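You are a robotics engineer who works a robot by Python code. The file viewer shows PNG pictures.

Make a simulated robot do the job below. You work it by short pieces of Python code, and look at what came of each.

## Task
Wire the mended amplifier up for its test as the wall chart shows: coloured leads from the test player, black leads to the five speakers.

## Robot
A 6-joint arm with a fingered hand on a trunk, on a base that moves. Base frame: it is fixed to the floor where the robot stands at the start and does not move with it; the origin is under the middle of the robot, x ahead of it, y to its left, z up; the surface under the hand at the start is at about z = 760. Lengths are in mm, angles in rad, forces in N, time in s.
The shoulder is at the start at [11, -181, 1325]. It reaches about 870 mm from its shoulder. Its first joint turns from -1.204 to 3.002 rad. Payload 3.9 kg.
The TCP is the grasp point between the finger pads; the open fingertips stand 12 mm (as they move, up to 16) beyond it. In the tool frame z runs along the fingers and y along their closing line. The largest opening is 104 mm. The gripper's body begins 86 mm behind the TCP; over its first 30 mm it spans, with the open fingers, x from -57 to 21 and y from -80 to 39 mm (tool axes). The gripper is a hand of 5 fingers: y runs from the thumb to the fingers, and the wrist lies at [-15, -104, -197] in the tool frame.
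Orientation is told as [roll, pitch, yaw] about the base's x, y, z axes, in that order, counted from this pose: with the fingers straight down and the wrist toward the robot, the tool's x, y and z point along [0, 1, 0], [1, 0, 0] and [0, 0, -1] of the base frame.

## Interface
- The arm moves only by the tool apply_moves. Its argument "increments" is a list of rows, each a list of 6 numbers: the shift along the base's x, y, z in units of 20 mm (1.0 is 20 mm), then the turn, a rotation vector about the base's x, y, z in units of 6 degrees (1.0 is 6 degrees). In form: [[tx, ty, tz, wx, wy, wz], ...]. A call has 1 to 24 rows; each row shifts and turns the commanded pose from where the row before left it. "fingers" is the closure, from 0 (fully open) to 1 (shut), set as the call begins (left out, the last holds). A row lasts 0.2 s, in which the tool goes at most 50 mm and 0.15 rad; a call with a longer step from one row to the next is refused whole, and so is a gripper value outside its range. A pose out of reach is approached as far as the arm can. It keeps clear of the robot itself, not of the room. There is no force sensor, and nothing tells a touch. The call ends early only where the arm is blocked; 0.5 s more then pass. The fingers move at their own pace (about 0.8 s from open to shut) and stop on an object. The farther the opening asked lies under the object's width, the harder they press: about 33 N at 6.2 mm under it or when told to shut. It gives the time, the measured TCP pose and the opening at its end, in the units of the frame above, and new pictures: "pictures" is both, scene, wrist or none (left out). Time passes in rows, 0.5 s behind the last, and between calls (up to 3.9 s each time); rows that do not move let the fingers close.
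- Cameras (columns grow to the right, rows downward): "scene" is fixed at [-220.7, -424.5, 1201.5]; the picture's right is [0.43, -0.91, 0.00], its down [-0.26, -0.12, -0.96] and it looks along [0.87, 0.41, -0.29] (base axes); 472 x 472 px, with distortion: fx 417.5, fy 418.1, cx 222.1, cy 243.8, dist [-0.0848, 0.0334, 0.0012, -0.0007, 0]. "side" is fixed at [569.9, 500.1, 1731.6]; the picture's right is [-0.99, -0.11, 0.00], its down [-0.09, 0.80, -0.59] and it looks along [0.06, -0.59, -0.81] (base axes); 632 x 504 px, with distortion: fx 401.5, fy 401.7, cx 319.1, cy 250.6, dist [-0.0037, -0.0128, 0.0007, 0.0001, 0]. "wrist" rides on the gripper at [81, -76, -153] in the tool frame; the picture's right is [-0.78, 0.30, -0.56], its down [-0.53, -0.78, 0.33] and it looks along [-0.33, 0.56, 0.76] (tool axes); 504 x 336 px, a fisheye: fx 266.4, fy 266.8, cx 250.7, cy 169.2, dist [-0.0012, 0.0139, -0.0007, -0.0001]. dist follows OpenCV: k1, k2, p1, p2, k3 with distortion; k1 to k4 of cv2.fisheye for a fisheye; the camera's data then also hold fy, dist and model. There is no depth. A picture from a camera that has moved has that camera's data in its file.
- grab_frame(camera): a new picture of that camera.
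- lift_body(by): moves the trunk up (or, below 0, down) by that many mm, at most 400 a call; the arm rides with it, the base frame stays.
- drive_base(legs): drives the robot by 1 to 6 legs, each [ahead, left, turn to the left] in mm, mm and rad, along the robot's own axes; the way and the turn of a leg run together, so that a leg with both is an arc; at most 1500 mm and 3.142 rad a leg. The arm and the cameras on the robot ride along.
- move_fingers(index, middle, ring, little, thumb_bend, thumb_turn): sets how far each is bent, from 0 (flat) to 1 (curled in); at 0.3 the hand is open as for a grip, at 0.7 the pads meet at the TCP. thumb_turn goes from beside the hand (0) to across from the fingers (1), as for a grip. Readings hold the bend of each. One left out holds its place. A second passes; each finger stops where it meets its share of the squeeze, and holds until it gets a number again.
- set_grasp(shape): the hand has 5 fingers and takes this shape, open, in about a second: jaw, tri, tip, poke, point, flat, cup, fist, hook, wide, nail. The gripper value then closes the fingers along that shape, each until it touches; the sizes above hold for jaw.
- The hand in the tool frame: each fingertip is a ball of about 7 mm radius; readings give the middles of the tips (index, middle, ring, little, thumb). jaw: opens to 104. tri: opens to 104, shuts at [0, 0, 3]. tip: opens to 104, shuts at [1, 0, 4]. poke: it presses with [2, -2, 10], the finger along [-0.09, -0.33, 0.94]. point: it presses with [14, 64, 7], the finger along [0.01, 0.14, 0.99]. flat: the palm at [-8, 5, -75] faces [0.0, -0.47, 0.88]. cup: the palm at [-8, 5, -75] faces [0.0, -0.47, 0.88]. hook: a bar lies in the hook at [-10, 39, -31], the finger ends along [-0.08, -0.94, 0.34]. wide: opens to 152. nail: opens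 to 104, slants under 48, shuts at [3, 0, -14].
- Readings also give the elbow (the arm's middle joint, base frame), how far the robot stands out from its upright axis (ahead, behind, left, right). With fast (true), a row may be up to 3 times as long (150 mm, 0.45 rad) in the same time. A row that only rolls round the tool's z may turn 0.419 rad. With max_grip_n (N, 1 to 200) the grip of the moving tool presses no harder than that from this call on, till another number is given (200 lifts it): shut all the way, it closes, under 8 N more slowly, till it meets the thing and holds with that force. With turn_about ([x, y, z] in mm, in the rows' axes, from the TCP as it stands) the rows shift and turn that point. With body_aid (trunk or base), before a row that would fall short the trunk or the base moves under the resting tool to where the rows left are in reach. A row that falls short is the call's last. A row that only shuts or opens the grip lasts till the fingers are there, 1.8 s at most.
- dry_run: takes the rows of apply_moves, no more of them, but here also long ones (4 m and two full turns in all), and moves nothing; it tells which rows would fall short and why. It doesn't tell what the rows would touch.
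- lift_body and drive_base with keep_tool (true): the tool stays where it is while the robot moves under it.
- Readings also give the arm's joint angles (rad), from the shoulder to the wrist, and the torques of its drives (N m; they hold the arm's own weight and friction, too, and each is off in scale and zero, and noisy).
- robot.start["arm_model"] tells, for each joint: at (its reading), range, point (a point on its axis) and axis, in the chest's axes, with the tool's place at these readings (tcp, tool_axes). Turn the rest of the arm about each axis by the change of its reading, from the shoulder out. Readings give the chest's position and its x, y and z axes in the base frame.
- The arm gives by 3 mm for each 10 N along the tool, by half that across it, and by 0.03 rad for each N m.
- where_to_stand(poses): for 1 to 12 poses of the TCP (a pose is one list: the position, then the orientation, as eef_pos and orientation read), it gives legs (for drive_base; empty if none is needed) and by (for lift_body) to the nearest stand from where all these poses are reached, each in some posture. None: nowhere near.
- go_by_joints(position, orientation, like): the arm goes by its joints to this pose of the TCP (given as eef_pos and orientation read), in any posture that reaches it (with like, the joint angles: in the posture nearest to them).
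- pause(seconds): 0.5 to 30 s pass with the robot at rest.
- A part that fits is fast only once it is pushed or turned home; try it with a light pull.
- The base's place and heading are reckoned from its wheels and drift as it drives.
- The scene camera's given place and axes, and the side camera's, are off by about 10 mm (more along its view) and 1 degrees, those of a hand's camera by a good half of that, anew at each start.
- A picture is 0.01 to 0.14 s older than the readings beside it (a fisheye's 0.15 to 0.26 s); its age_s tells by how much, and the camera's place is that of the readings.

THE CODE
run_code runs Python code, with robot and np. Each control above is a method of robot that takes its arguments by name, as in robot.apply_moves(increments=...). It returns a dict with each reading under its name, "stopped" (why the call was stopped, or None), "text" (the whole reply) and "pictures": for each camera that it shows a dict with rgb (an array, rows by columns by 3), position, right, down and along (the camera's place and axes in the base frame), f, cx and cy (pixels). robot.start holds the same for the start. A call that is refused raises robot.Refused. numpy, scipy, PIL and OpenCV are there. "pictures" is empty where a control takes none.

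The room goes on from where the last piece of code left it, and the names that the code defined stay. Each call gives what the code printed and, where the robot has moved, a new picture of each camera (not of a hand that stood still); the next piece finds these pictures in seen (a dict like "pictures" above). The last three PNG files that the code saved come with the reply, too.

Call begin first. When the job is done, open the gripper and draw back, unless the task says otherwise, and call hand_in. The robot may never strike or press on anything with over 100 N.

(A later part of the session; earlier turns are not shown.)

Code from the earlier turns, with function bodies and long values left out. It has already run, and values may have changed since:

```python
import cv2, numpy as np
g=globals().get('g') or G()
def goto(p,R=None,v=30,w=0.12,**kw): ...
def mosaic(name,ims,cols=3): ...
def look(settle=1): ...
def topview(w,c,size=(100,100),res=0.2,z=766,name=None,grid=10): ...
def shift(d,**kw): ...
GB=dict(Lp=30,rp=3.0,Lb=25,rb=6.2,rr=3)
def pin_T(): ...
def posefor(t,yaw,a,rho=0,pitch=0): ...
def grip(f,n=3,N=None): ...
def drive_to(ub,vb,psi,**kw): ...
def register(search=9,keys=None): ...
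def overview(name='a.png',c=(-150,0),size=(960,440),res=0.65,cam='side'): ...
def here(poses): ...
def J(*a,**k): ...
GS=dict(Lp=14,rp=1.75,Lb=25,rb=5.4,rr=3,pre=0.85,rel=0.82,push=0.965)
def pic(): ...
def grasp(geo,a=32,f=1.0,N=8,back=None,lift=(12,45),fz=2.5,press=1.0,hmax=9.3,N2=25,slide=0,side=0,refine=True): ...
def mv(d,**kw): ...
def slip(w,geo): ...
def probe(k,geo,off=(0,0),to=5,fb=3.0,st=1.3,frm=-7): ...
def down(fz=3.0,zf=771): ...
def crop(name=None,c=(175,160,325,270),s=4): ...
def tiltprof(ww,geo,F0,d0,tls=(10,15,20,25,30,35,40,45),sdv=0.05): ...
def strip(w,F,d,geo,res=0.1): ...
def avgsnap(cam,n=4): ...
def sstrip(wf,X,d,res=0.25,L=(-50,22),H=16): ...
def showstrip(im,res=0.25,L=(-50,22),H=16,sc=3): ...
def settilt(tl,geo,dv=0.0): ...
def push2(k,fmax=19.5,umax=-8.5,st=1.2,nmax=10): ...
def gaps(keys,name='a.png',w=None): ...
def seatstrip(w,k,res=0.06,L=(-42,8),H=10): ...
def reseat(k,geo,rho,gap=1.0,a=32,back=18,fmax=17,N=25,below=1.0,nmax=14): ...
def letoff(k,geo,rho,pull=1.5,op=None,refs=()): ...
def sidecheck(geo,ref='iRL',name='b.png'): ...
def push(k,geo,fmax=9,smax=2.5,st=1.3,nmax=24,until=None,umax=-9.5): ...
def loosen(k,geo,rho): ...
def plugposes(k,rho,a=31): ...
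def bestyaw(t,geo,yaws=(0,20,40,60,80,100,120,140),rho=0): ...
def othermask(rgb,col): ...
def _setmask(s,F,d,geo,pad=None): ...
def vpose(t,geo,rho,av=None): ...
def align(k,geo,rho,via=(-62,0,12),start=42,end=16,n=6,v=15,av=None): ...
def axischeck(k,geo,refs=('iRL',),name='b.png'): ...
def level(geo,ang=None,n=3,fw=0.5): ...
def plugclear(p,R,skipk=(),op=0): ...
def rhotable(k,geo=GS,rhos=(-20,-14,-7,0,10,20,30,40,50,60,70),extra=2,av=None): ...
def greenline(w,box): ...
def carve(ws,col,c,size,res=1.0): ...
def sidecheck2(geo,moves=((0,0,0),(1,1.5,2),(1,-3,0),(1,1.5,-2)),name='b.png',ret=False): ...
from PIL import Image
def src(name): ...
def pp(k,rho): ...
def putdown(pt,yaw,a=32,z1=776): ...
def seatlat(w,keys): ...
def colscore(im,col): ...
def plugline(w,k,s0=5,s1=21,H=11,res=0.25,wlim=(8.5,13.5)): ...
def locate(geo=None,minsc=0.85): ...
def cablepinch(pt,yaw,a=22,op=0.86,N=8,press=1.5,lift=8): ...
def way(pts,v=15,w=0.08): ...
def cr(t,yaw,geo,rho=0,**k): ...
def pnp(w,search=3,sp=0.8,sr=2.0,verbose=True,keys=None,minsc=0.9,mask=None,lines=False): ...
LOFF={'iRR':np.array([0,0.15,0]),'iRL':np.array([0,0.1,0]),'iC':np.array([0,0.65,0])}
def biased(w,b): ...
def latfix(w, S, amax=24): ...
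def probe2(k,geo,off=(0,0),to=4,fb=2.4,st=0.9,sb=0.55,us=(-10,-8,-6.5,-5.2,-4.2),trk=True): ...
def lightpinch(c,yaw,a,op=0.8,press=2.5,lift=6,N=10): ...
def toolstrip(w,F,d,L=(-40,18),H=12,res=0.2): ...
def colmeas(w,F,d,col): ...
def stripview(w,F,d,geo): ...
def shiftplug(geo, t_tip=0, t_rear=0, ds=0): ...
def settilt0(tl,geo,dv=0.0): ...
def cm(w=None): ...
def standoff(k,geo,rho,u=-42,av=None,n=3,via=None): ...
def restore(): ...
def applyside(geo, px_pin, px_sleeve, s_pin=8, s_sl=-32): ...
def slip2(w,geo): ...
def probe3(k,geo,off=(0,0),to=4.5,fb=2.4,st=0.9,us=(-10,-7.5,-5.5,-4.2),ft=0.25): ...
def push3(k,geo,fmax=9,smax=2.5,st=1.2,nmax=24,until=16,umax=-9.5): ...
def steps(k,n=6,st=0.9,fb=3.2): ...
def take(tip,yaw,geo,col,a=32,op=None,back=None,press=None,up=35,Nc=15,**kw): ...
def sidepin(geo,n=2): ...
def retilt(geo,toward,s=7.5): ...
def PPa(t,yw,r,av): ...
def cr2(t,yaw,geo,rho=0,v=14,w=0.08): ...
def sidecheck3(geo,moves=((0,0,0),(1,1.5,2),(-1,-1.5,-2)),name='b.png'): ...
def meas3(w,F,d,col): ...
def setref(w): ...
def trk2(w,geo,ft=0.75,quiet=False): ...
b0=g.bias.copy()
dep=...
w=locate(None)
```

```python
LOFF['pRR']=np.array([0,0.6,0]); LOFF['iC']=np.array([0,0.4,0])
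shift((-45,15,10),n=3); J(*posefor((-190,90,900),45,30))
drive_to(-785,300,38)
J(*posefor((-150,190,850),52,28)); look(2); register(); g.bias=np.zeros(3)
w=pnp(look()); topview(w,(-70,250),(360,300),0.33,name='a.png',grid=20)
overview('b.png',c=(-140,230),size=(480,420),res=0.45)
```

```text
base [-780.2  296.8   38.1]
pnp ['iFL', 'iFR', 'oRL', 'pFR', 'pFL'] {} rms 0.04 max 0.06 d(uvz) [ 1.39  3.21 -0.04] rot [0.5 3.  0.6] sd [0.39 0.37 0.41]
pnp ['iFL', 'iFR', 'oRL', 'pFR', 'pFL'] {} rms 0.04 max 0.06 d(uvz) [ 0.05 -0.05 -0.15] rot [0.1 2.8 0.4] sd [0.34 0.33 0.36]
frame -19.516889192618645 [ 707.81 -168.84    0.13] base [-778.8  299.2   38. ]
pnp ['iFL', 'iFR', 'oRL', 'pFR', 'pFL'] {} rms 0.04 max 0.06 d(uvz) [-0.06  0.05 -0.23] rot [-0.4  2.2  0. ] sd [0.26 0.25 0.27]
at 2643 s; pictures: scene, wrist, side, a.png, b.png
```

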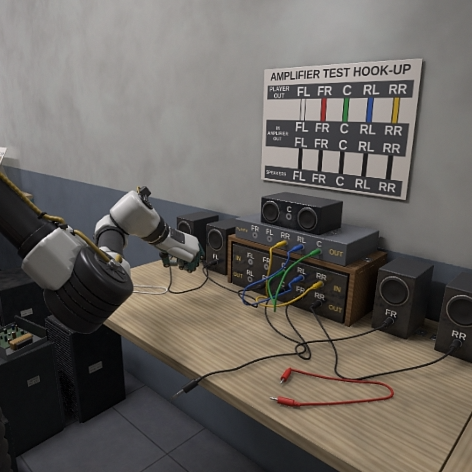

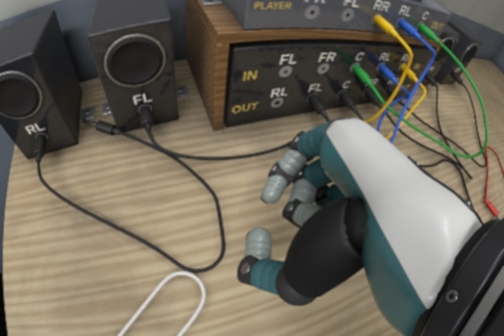

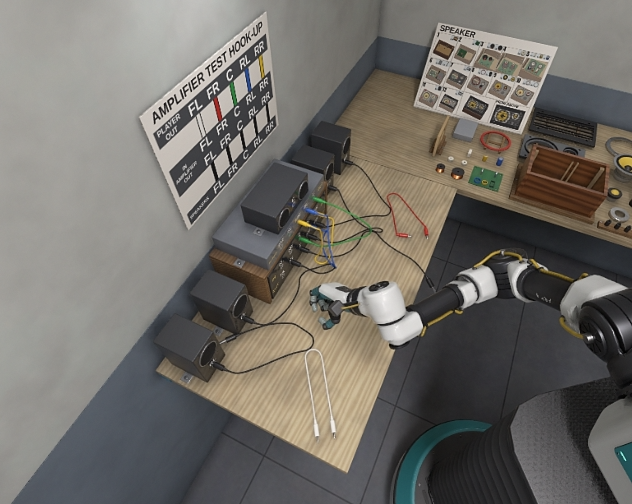

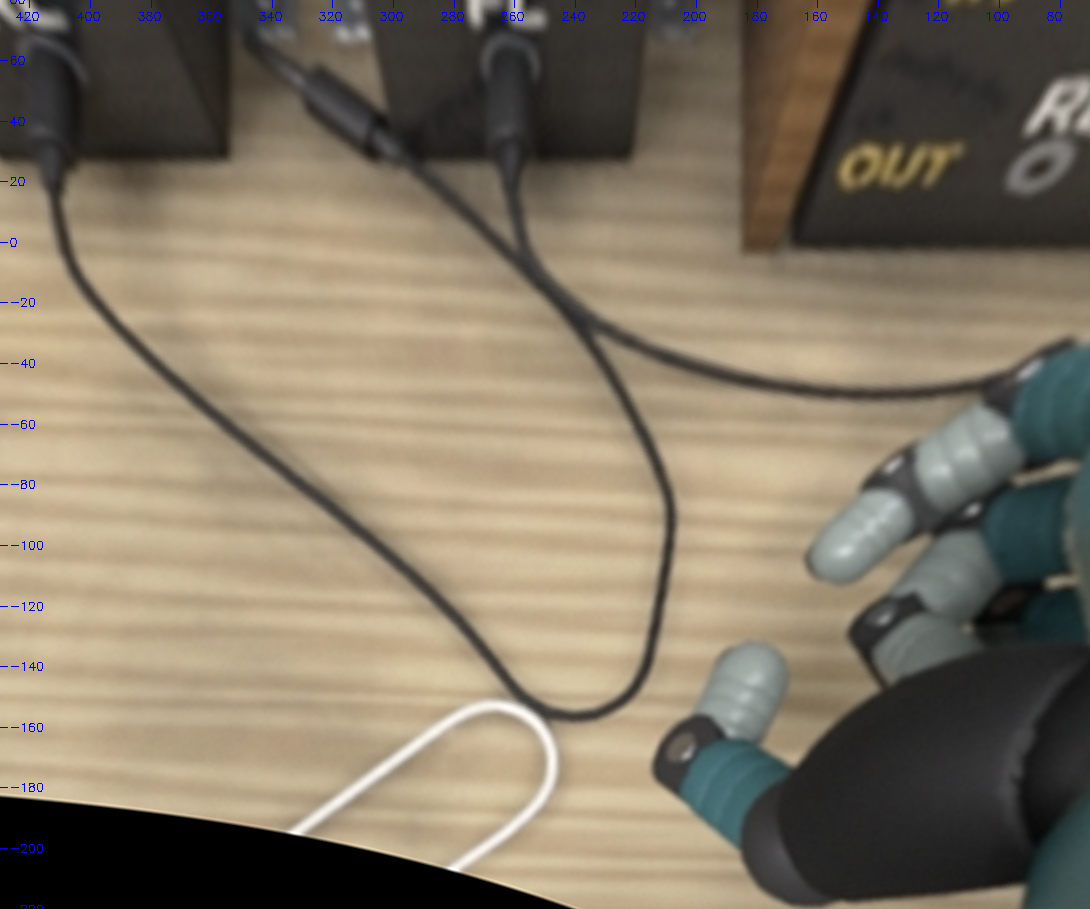

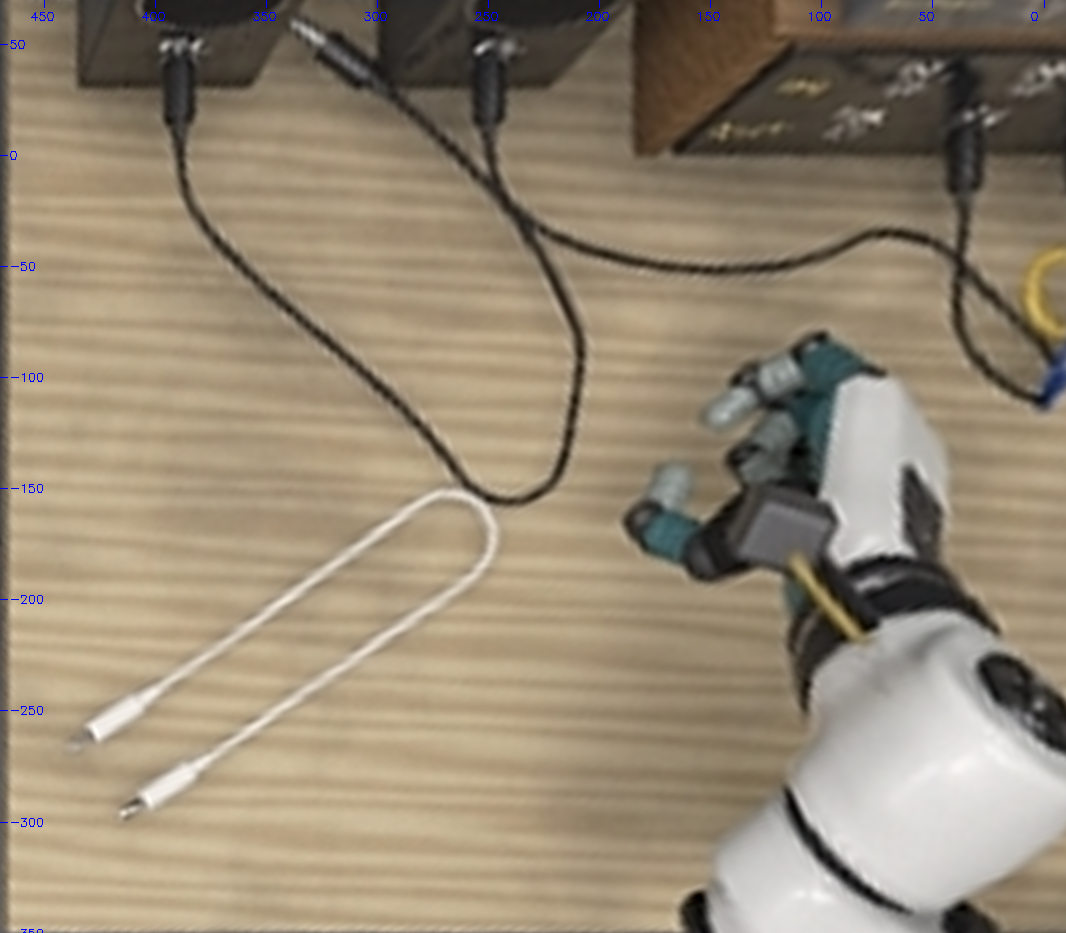

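```python
g.col='black'; print(here([posefor((-75,212,769),20,22),posefor((-150,175,778),28,22),posefor((-215,140,778),32,22)]))
J(*posefor((-90,210,815),22,22))
cablepinch((-75,212),20)
```

```text
[np.float64(0.41), 0.45, 0.48]
down at 6.7 [ 1.3 -0.9  3.6]
opening 0.0 [-74.9 213.5 772.1]
at 2657 s; pictures: scene, wrist, side, a.png
```

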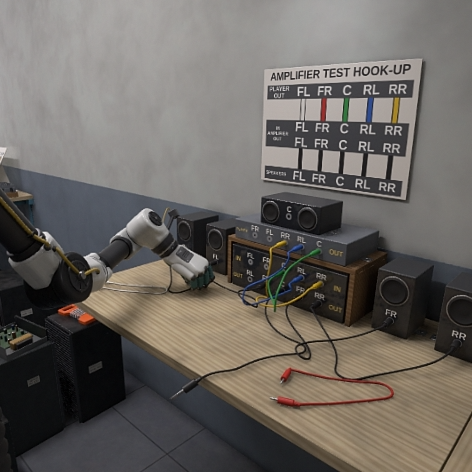

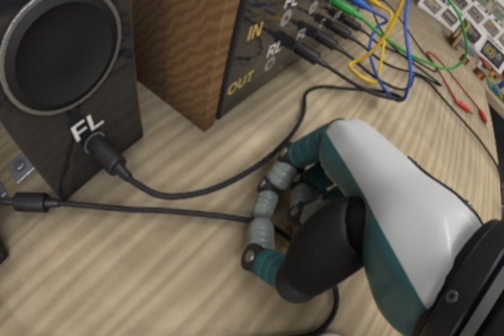

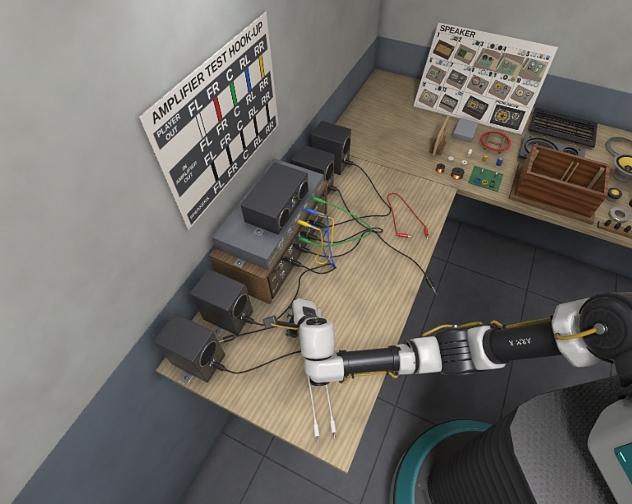

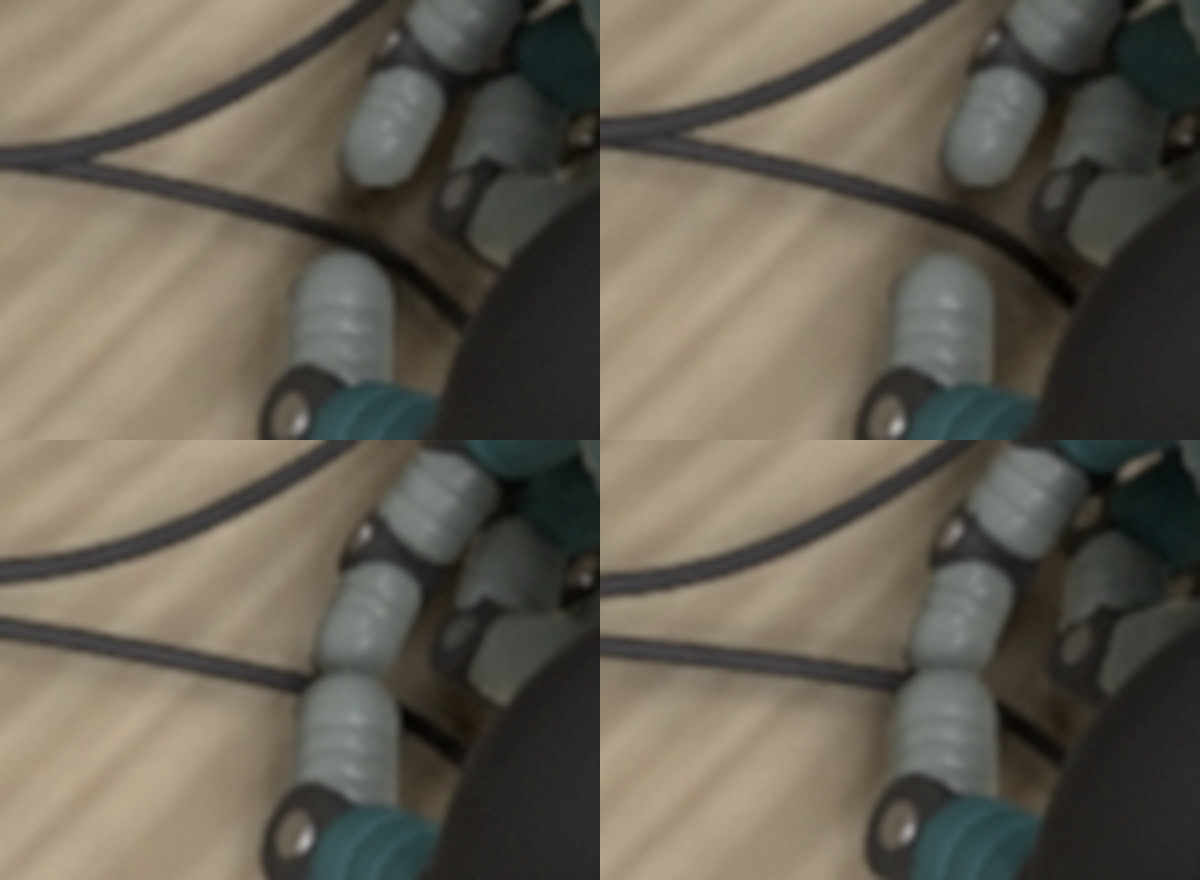

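```python
for n in ['goto','posefor','here','cablepinch','putdown','take','find','hover','overview','topview','look']:
    try: src(n)
    except Exception as e: print(n,e)
print(here())
```

```text
Traceback (most recent call last):
  File "code311", line 4, in <module>
    print(here())
          ~~~~^^
TypeError: here() missing 1 required positional argument: 'poses'
at 2657 s; pictures: none, as the robot has not moved
```

```python
for n in ['goto','posefor','here','cablepinch','putdown','take','find','hover','overview','topview','look']:
    try: print(src(n))
    except Exception as e: print(n,e)
```

```text
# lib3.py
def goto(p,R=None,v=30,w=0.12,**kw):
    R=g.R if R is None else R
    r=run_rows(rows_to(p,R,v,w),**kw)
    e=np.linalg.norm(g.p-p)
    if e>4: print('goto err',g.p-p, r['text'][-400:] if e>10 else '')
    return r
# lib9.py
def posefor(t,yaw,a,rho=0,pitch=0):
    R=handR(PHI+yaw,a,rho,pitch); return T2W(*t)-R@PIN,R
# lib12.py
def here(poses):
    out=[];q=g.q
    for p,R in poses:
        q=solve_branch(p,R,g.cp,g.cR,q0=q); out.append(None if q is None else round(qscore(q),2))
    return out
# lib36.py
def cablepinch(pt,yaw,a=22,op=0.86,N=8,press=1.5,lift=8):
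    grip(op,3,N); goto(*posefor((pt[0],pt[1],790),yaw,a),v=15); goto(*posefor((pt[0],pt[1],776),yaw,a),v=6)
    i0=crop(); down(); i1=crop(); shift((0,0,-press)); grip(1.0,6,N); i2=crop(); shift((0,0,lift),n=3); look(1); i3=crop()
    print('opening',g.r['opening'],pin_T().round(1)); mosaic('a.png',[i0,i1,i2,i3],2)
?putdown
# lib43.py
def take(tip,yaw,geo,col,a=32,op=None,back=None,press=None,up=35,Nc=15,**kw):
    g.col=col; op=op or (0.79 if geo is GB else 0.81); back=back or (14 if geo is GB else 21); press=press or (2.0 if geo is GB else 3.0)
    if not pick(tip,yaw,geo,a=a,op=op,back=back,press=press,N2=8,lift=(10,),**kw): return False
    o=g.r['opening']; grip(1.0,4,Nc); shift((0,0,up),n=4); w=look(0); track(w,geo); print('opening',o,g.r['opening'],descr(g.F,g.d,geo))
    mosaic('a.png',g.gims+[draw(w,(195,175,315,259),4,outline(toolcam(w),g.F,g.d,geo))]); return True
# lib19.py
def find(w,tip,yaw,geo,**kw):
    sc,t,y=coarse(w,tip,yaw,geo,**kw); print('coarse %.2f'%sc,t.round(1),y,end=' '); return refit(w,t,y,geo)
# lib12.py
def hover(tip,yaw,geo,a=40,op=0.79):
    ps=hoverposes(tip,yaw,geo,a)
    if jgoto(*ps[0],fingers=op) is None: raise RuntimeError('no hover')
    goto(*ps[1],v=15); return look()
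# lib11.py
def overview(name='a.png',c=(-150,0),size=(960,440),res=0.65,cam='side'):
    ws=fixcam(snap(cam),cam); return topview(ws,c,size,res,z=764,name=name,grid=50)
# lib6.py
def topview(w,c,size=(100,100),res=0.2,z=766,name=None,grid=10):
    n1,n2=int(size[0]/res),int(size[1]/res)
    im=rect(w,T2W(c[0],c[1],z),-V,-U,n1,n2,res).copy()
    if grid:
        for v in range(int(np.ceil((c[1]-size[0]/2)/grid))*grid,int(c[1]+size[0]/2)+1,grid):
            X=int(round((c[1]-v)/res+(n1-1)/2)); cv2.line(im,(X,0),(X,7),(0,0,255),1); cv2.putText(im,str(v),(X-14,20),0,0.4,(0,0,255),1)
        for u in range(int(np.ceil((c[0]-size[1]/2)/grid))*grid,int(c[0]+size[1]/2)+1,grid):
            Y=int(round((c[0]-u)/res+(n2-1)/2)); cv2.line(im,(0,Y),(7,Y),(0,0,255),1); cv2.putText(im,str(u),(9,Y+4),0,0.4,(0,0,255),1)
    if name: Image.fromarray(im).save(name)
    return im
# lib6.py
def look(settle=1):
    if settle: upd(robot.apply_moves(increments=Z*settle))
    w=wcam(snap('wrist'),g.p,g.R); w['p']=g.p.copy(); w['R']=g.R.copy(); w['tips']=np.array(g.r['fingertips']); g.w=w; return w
at 2657 s; pictures: none, as the robot has not moved
```

```python
print(pin_T().round(1), g.r['opening'])
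goto(*posefor((-115,192,778),24,22),v=10)
i1=overview(None,c=(-100,260),size=(440,400),res=0.6)
goto(*posefor((-155,172,778),28,22),v=10)
print(pin_T().round(1), g.r['opening'])
i2=overview(None,c=(-100,260),size=(440,400),res=0.6)
mosaic('a.png',[i1,i2],2)
```

```text
[-74.9 213.5 772.1] 0.0
[-154.6  172.2  779.1] 0.0
at 2662 s; pictures: scene, wrist, side, a.png
```

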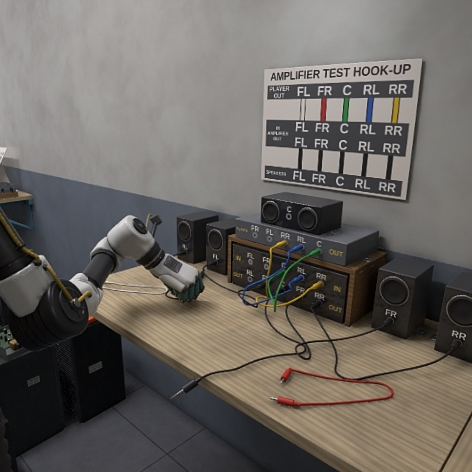

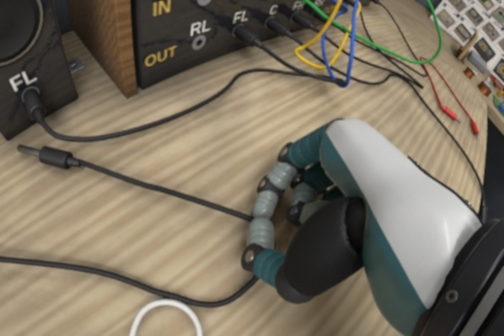

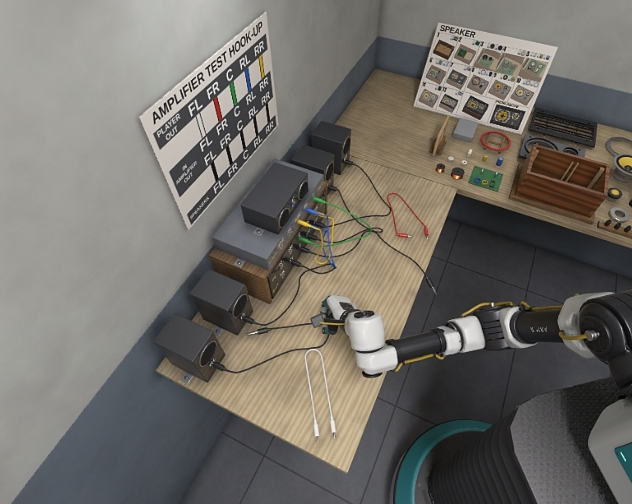

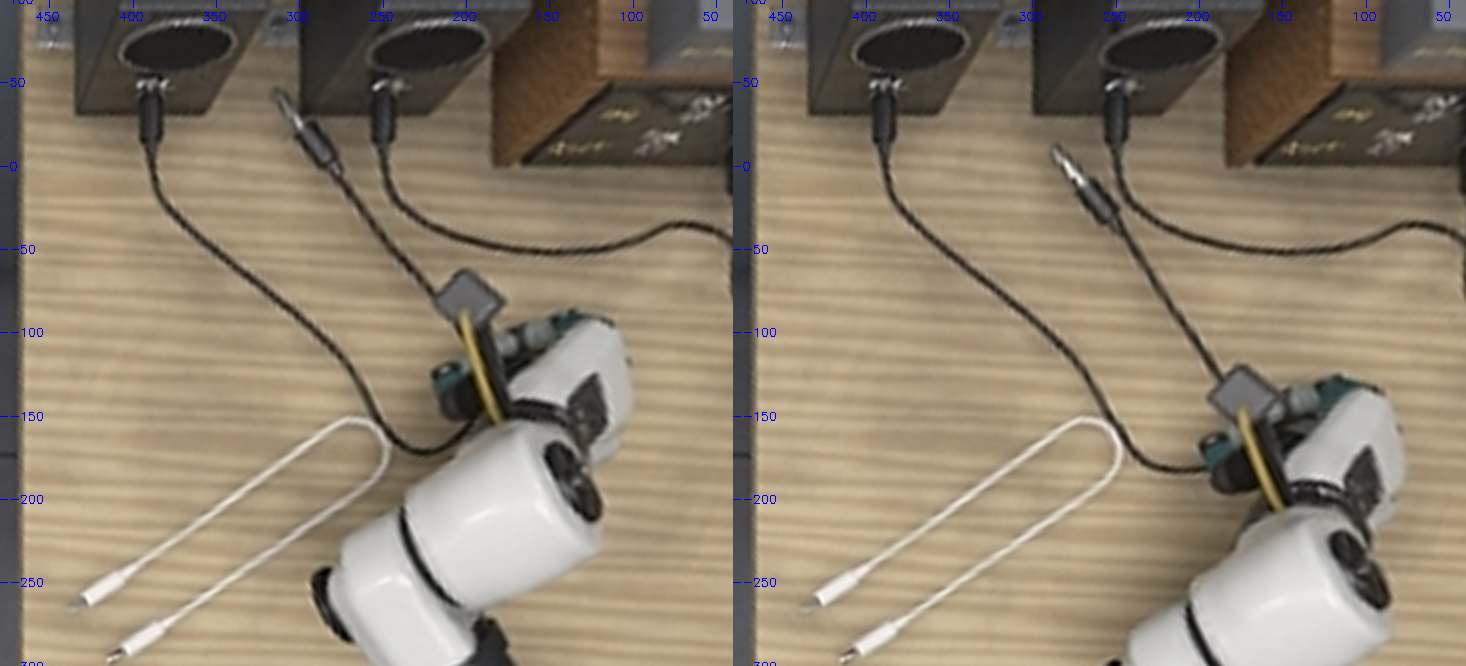

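```python
goto(*posefor((-185,168,778),26,22),v=10)
i1=overview(None,c=(-100,260),size=(440,400),res=0.6)
goto(*posefor((-213,168,776),22,22),v=10)
print(pin_T().round(1), g.r['opening'])
i2=overview(None,c=(-100,260),size=(440,400),res=0.6)
mosaic('a.png',[i1,i2],2)
```

```text
[-212.7  168.7  777.9] 0.0
at 2665 s; pictures: scene, wrist, side, a.png
```

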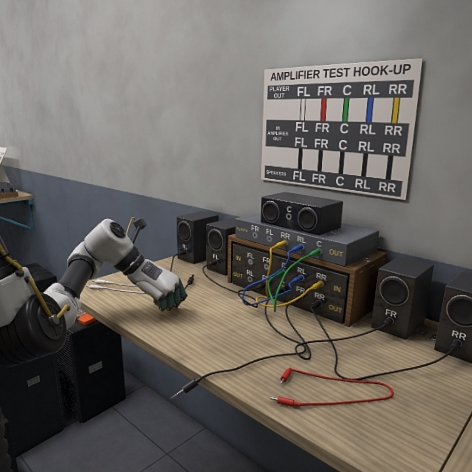

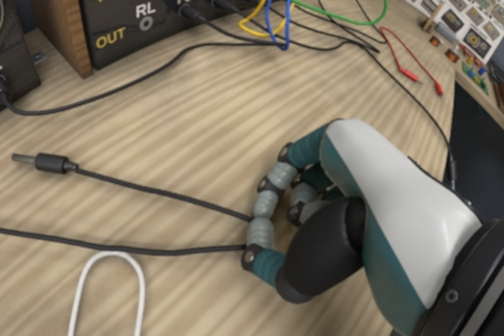

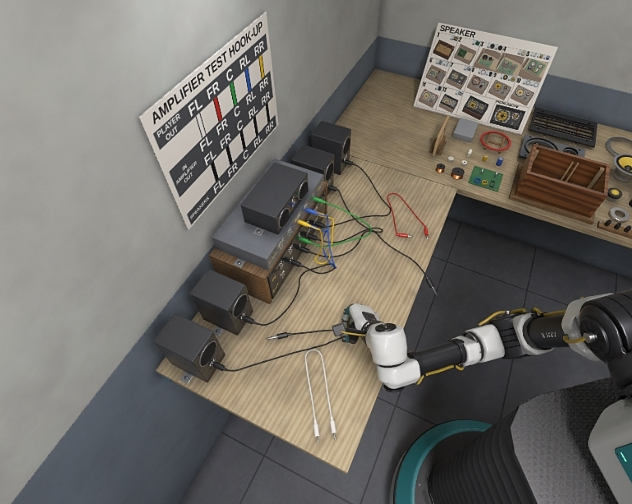

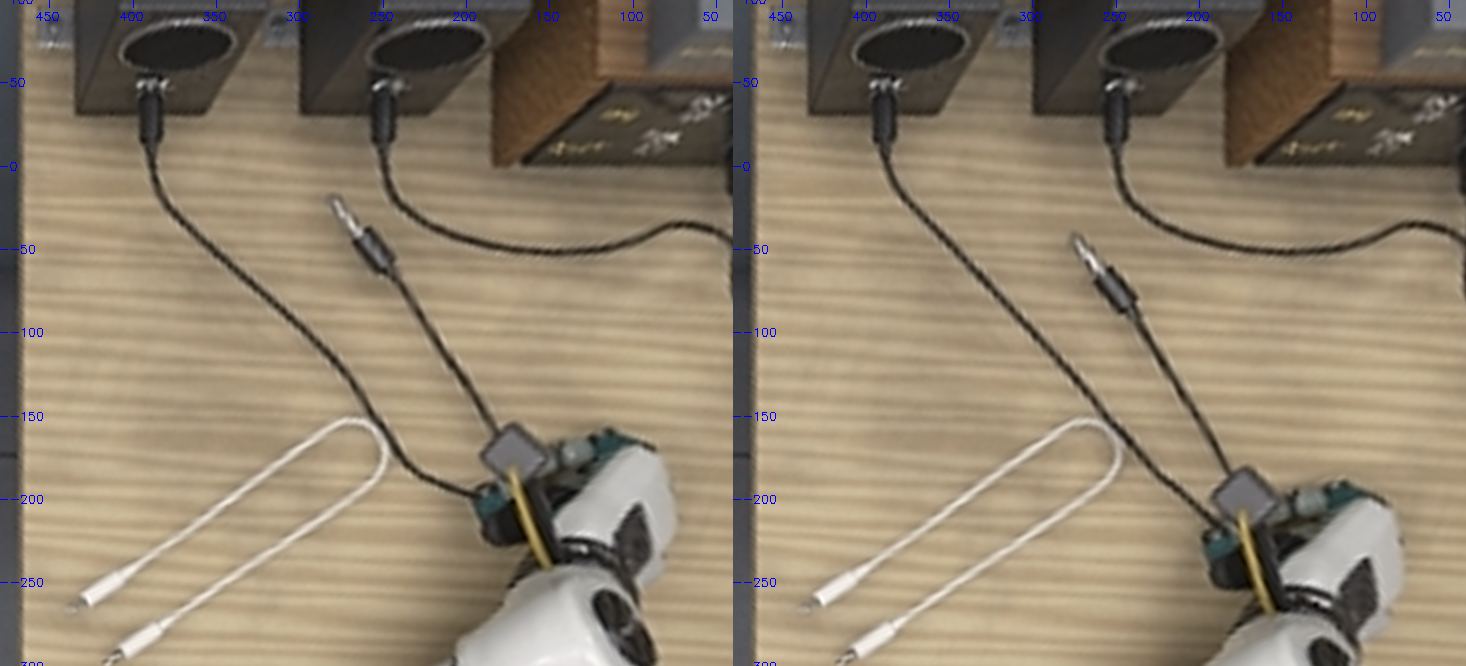

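```python
goto(*posefor((-208,171,768),22,22),v=6)
grip(0.82,4,8)
shift((0,0,45),n=5)
w=look(1)
i2=overview(None,c=(-120,230),size=(480,440),res=0.6)
Image.fromarray(i2).save('a.png')
```

```text
at 2670 s; pictures: scene, wrist, side, a.png
```

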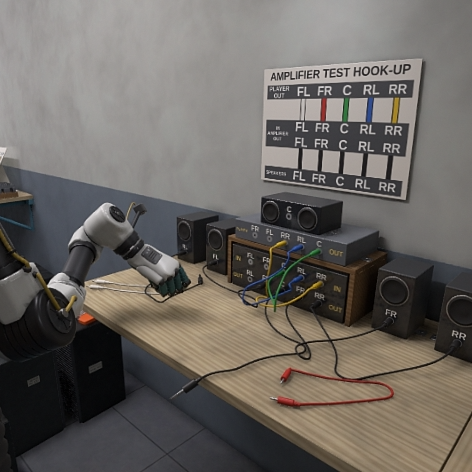

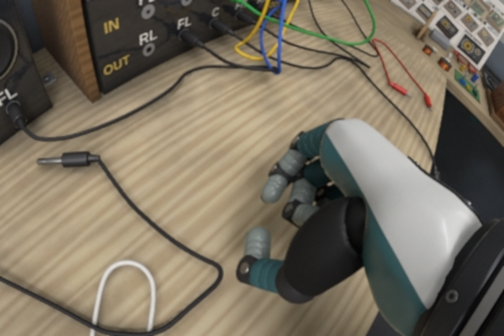

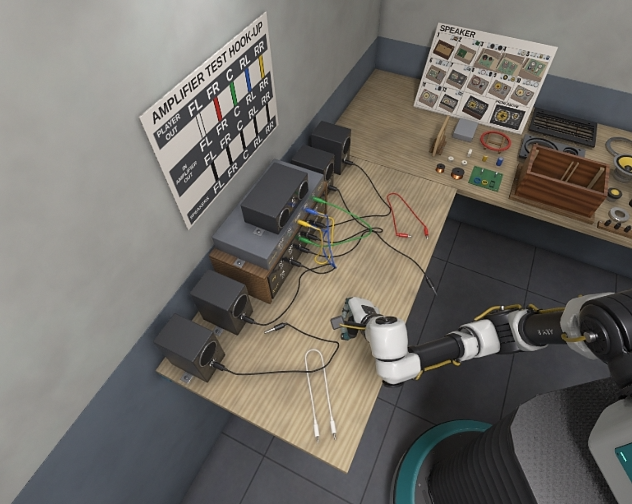

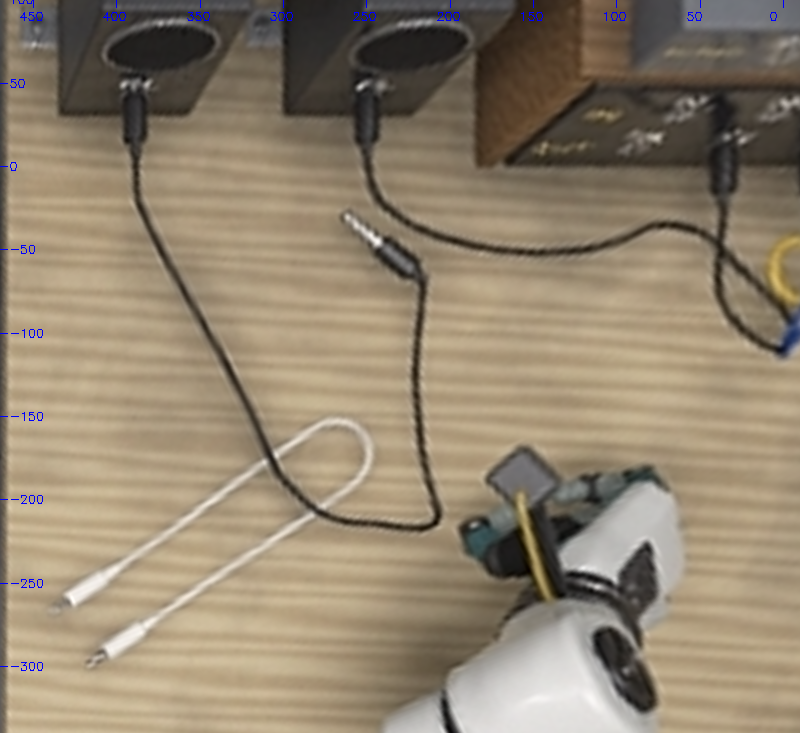

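```python
topview(w,(-120,230),(200,240),0.3,z=762,name='a.png',grid=20)
for n in ['down','pick','hoverposes','pickposes','carry','align','probe','push','loosen','reseat','letoff','rhotable','PP','vpose']:
    try: print(src(n))
    except Exception as e: print(n,e)
```

```text
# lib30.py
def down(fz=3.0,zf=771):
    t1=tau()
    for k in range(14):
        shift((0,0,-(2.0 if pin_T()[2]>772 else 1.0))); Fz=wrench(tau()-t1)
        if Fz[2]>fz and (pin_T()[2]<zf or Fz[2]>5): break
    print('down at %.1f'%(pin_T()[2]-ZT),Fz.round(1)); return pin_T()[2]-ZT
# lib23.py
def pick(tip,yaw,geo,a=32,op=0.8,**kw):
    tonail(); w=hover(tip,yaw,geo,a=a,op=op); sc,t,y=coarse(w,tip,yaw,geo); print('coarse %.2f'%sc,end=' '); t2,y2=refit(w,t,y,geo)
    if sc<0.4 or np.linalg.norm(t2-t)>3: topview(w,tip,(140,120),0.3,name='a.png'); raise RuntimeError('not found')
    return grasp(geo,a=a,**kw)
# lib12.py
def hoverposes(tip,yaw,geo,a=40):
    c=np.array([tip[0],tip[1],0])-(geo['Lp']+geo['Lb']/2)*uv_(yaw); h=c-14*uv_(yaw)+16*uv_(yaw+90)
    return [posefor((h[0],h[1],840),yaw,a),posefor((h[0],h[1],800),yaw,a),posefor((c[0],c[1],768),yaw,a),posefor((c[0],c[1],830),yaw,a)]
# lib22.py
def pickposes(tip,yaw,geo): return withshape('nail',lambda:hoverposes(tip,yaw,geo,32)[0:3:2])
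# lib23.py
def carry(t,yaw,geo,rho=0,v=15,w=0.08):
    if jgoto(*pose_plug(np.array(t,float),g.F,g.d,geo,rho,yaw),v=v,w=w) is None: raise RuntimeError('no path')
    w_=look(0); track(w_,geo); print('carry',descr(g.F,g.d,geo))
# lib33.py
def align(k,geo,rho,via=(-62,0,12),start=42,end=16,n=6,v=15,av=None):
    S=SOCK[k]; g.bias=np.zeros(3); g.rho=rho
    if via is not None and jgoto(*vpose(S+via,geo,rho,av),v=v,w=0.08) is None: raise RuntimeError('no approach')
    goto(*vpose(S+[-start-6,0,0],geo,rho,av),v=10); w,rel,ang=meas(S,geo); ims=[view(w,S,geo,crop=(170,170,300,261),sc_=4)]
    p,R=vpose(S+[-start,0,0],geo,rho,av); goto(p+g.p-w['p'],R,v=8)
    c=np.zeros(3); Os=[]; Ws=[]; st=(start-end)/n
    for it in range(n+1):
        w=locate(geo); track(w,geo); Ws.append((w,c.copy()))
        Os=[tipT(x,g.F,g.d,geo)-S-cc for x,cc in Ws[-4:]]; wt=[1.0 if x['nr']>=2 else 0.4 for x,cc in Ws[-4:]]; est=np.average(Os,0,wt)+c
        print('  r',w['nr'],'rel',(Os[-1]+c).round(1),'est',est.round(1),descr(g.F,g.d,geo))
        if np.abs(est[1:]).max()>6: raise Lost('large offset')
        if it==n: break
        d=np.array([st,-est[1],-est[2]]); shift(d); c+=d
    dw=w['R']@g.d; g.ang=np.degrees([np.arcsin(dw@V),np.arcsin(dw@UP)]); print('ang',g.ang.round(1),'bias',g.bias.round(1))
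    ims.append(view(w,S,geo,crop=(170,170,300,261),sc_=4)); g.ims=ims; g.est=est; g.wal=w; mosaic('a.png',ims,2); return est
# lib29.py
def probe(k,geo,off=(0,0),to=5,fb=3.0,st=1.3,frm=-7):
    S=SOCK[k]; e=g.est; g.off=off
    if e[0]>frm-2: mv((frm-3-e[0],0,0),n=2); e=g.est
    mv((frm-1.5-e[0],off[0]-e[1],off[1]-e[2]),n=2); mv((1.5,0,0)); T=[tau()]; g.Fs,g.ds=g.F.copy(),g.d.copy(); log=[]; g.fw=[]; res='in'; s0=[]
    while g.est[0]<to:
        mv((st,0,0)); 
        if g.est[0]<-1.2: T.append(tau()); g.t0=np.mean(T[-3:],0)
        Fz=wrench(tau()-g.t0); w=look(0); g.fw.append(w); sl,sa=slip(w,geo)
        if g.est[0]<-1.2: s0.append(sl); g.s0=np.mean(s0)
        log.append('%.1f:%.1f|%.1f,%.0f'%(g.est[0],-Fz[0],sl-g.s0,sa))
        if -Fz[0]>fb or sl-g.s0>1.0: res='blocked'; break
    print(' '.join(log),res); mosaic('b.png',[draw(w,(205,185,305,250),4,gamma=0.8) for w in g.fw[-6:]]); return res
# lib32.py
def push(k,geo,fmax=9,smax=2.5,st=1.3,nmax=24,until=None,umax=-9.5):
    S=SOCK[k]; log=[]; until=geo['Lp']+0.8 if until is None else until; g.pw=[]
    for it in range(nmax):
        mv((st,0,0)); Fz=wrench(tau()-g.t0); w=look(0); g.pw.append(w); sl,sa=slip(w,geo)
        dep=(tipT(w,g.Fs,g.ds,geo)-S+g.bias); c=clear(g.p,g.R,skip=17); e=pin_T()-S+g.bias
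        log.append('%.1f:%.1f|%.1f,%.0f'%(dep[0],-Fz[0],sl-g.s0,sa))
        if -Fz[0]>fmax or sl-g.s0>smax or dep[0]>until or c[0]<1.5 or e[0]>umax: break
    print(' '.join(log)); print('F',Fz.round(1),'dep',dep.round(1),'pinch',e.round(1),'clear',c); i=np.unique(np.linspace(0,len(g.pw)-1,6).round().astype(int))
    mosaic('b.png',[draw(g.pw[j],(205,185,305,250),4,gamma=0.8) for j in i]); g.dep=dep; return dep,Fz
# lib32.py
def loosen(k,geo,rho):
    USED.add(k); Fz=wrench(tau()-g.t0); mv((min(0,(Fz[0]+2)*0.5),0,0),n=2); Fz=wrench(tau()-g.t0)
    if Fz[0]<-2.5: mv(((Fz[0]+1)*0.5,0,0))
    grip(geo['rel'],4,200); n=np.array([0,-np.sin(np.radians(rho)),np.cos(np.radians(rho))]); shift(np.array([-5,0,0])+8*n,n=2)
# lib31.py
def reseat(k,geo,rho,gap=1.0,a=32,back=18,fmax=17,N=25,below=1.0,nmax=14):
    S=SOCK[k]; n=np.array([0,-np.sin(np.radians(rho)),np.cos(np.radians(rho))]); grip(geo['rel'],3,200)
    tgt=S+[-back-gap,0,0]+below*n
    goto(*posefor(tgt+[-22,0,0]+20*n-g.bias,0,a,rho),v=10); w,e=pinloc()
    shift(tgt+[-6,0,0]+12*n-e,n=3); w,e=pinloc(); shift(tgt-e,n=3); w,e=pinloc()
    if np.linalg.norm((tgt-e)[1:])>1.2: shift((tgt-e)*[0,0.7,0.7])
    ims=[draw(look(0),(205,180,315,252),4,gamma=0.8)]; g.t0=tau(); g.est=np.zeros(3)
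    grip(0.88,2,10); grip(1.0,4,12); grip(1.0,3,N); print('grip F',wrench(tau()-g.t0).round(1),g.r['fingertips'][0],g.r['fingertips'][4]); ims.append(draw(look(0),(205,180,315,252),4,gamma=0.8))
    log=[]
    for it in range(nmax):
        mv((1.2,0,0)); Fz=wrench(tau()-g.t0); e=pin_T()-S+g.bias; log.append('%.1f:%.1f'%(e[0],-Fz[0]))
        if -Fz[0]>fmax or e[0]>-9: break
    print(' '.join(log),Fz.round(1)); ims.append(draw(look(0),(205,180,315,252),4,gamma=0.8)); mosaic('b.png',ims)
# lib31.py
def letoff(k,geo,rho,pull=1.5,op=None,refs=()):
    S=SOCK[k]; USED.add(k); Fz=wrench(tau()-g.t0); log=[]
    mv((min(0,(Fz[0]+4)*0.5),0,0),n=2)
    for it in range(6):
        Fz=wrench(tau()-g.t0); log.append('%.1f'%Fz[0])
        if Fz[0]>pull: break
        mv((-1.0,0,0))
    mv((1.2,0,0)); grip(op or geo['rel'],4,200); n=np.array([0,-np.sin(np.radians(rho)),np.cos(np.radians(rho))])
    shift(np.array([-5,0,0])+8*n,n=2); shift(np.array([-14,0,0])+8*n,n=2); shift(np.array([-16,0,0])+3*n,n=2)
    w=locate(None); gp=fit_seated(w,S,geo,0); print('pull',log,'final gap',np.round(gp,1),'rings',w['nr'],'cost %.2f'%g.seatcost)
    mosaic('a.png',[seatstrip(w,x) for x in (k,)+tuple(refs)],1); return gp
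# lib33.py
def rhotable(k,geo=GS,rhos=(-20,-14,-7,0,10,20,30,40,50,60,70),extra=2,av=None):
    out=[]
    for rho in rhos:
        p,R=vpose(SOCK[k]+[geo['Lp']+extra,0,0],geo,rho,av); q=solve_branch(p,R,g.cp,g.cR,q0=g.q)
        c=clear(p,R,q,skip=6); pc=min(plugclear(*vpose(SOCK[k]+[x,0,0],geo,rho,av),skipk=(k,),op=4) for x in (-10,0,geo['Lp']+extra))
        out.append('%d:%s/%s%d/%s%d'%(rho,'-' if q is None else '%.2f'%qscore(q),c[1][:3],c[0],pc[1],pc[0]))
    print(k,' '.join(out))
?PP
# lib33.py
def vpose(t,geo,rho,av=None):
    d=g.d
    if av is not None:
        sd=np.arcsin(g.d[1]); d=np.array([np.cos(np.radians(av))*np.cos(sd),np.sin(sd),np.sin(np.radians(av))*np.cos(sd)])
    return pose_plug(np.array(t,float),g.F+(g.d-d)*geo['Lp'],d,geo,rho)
at 2670 s; pictures: a.png
```

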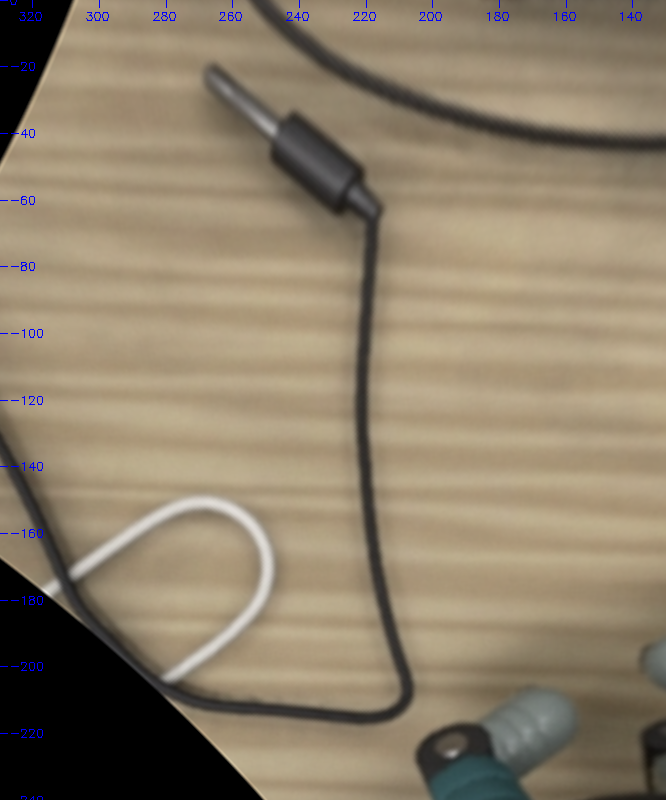

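```python
print(here([posefor((-100,220.5,790),5,22),posefor((-100,220.5,768),5,22),posefor((-165,165,775),15,22)]))
goto(*posefor((-108,222,812),5,22),v=20)
cablepinch((-102,220.5),5)
```

```text
[0.3, 0.36, 0.32]
down at 8.0 [-0.6  1.2  4.5]
opening 0.0 [-101.2  219.2  772.6]
at 2684 s; pictures: scene, wrist, side, a.png
```

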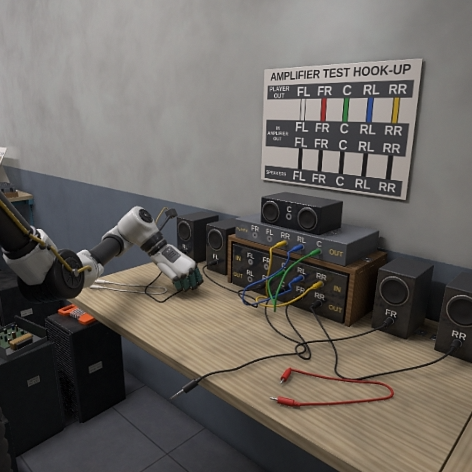

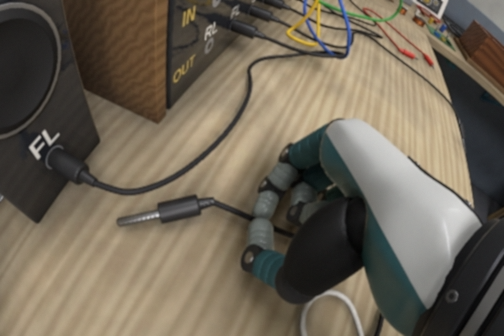

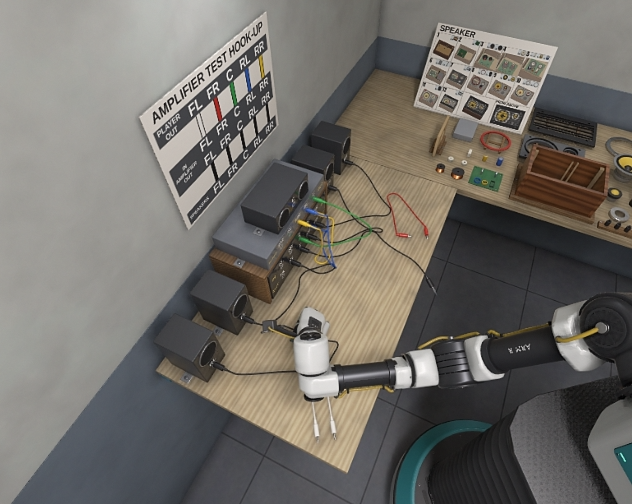

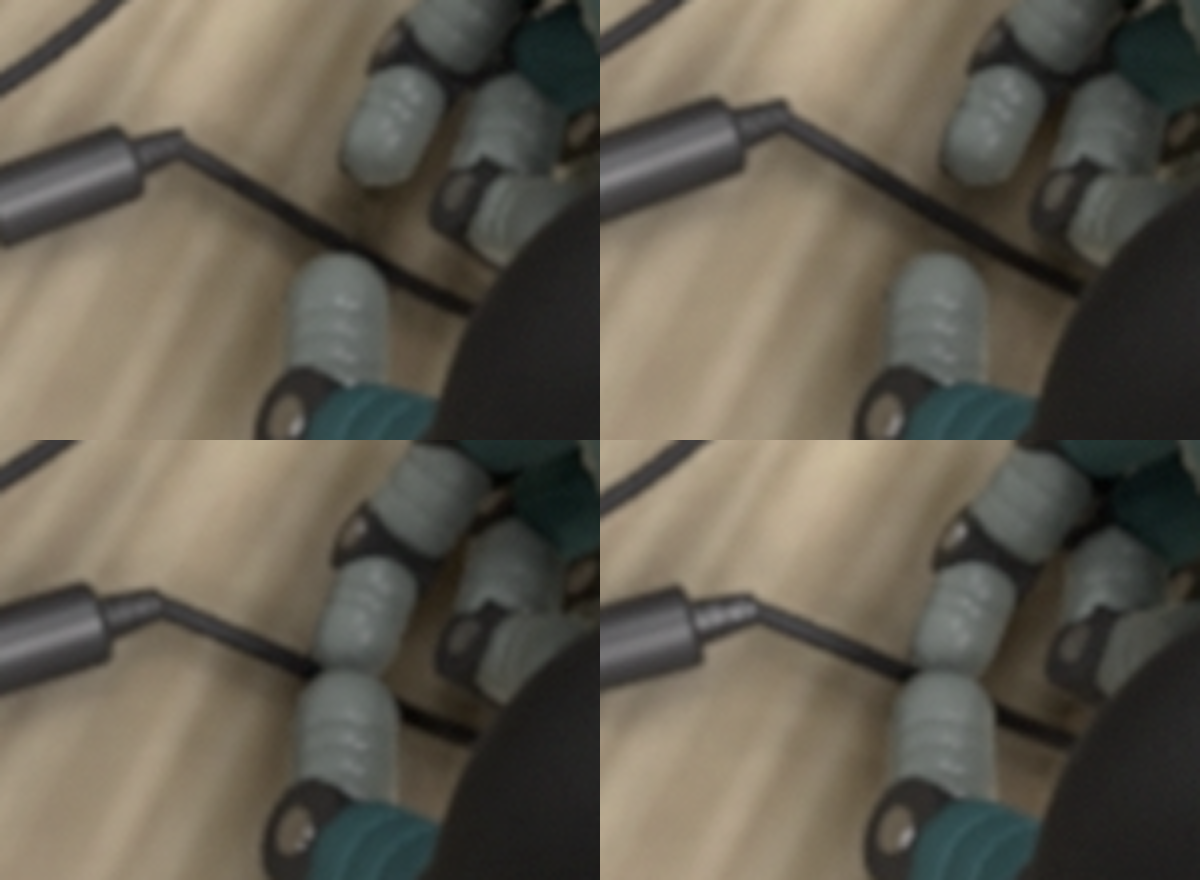

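```python
goto(*posefor((-135,195,774),12,22),v=10); i1=look(0)['rgb']
goto(*posefor((-178,165,773),20,22),v=10); i2=look(1)['rgb']
mosaic('a.png',[i1,i2],2)
```

```text
at 2689 s; pictures: scene, wrist, side, a.png
```

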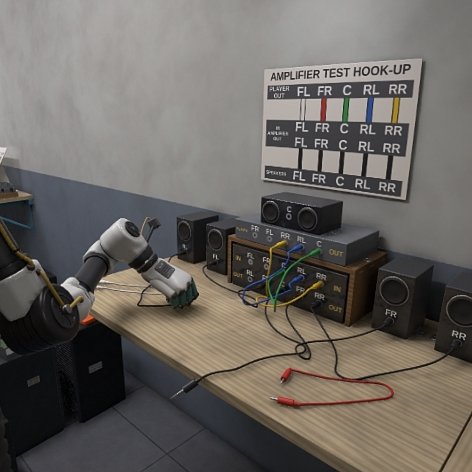

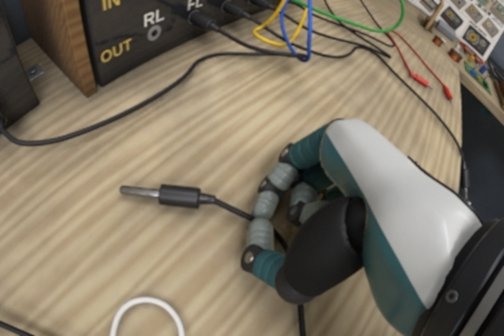

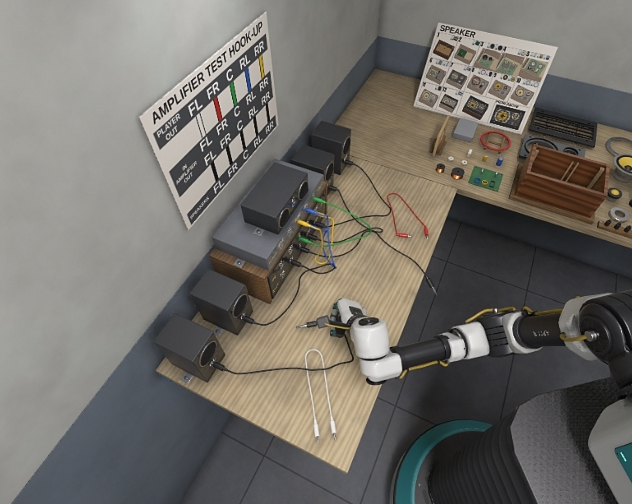

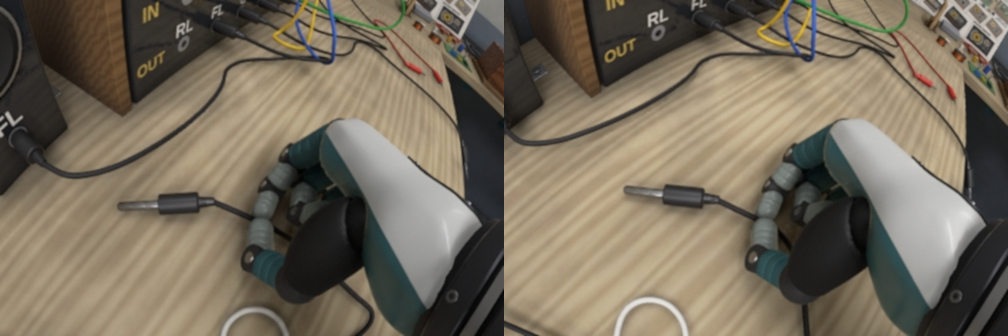

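```python
goto(*posefor((-178,165,768),20,22),v=5)
grip(0.80,4,8); shift((0,0,35),n=4); w=look(1)
topview(w,(-140,190),(200,200),0.3,z=766,name='a.png',grid=20)
rhotable('oRL',GB,rhos=(-14,-7,0,7,14),av=30)
```

```text
oRL -14:0.11/amp18/oFL3 -7:0.17/amp18/oFL-1 0:0.22/pla9/oFL-5 7:0.26/pla0/oFL-9 14:0.30/pla2/oFL-8
at 2696 s; pictures: scene, wrist, side, a.png
```

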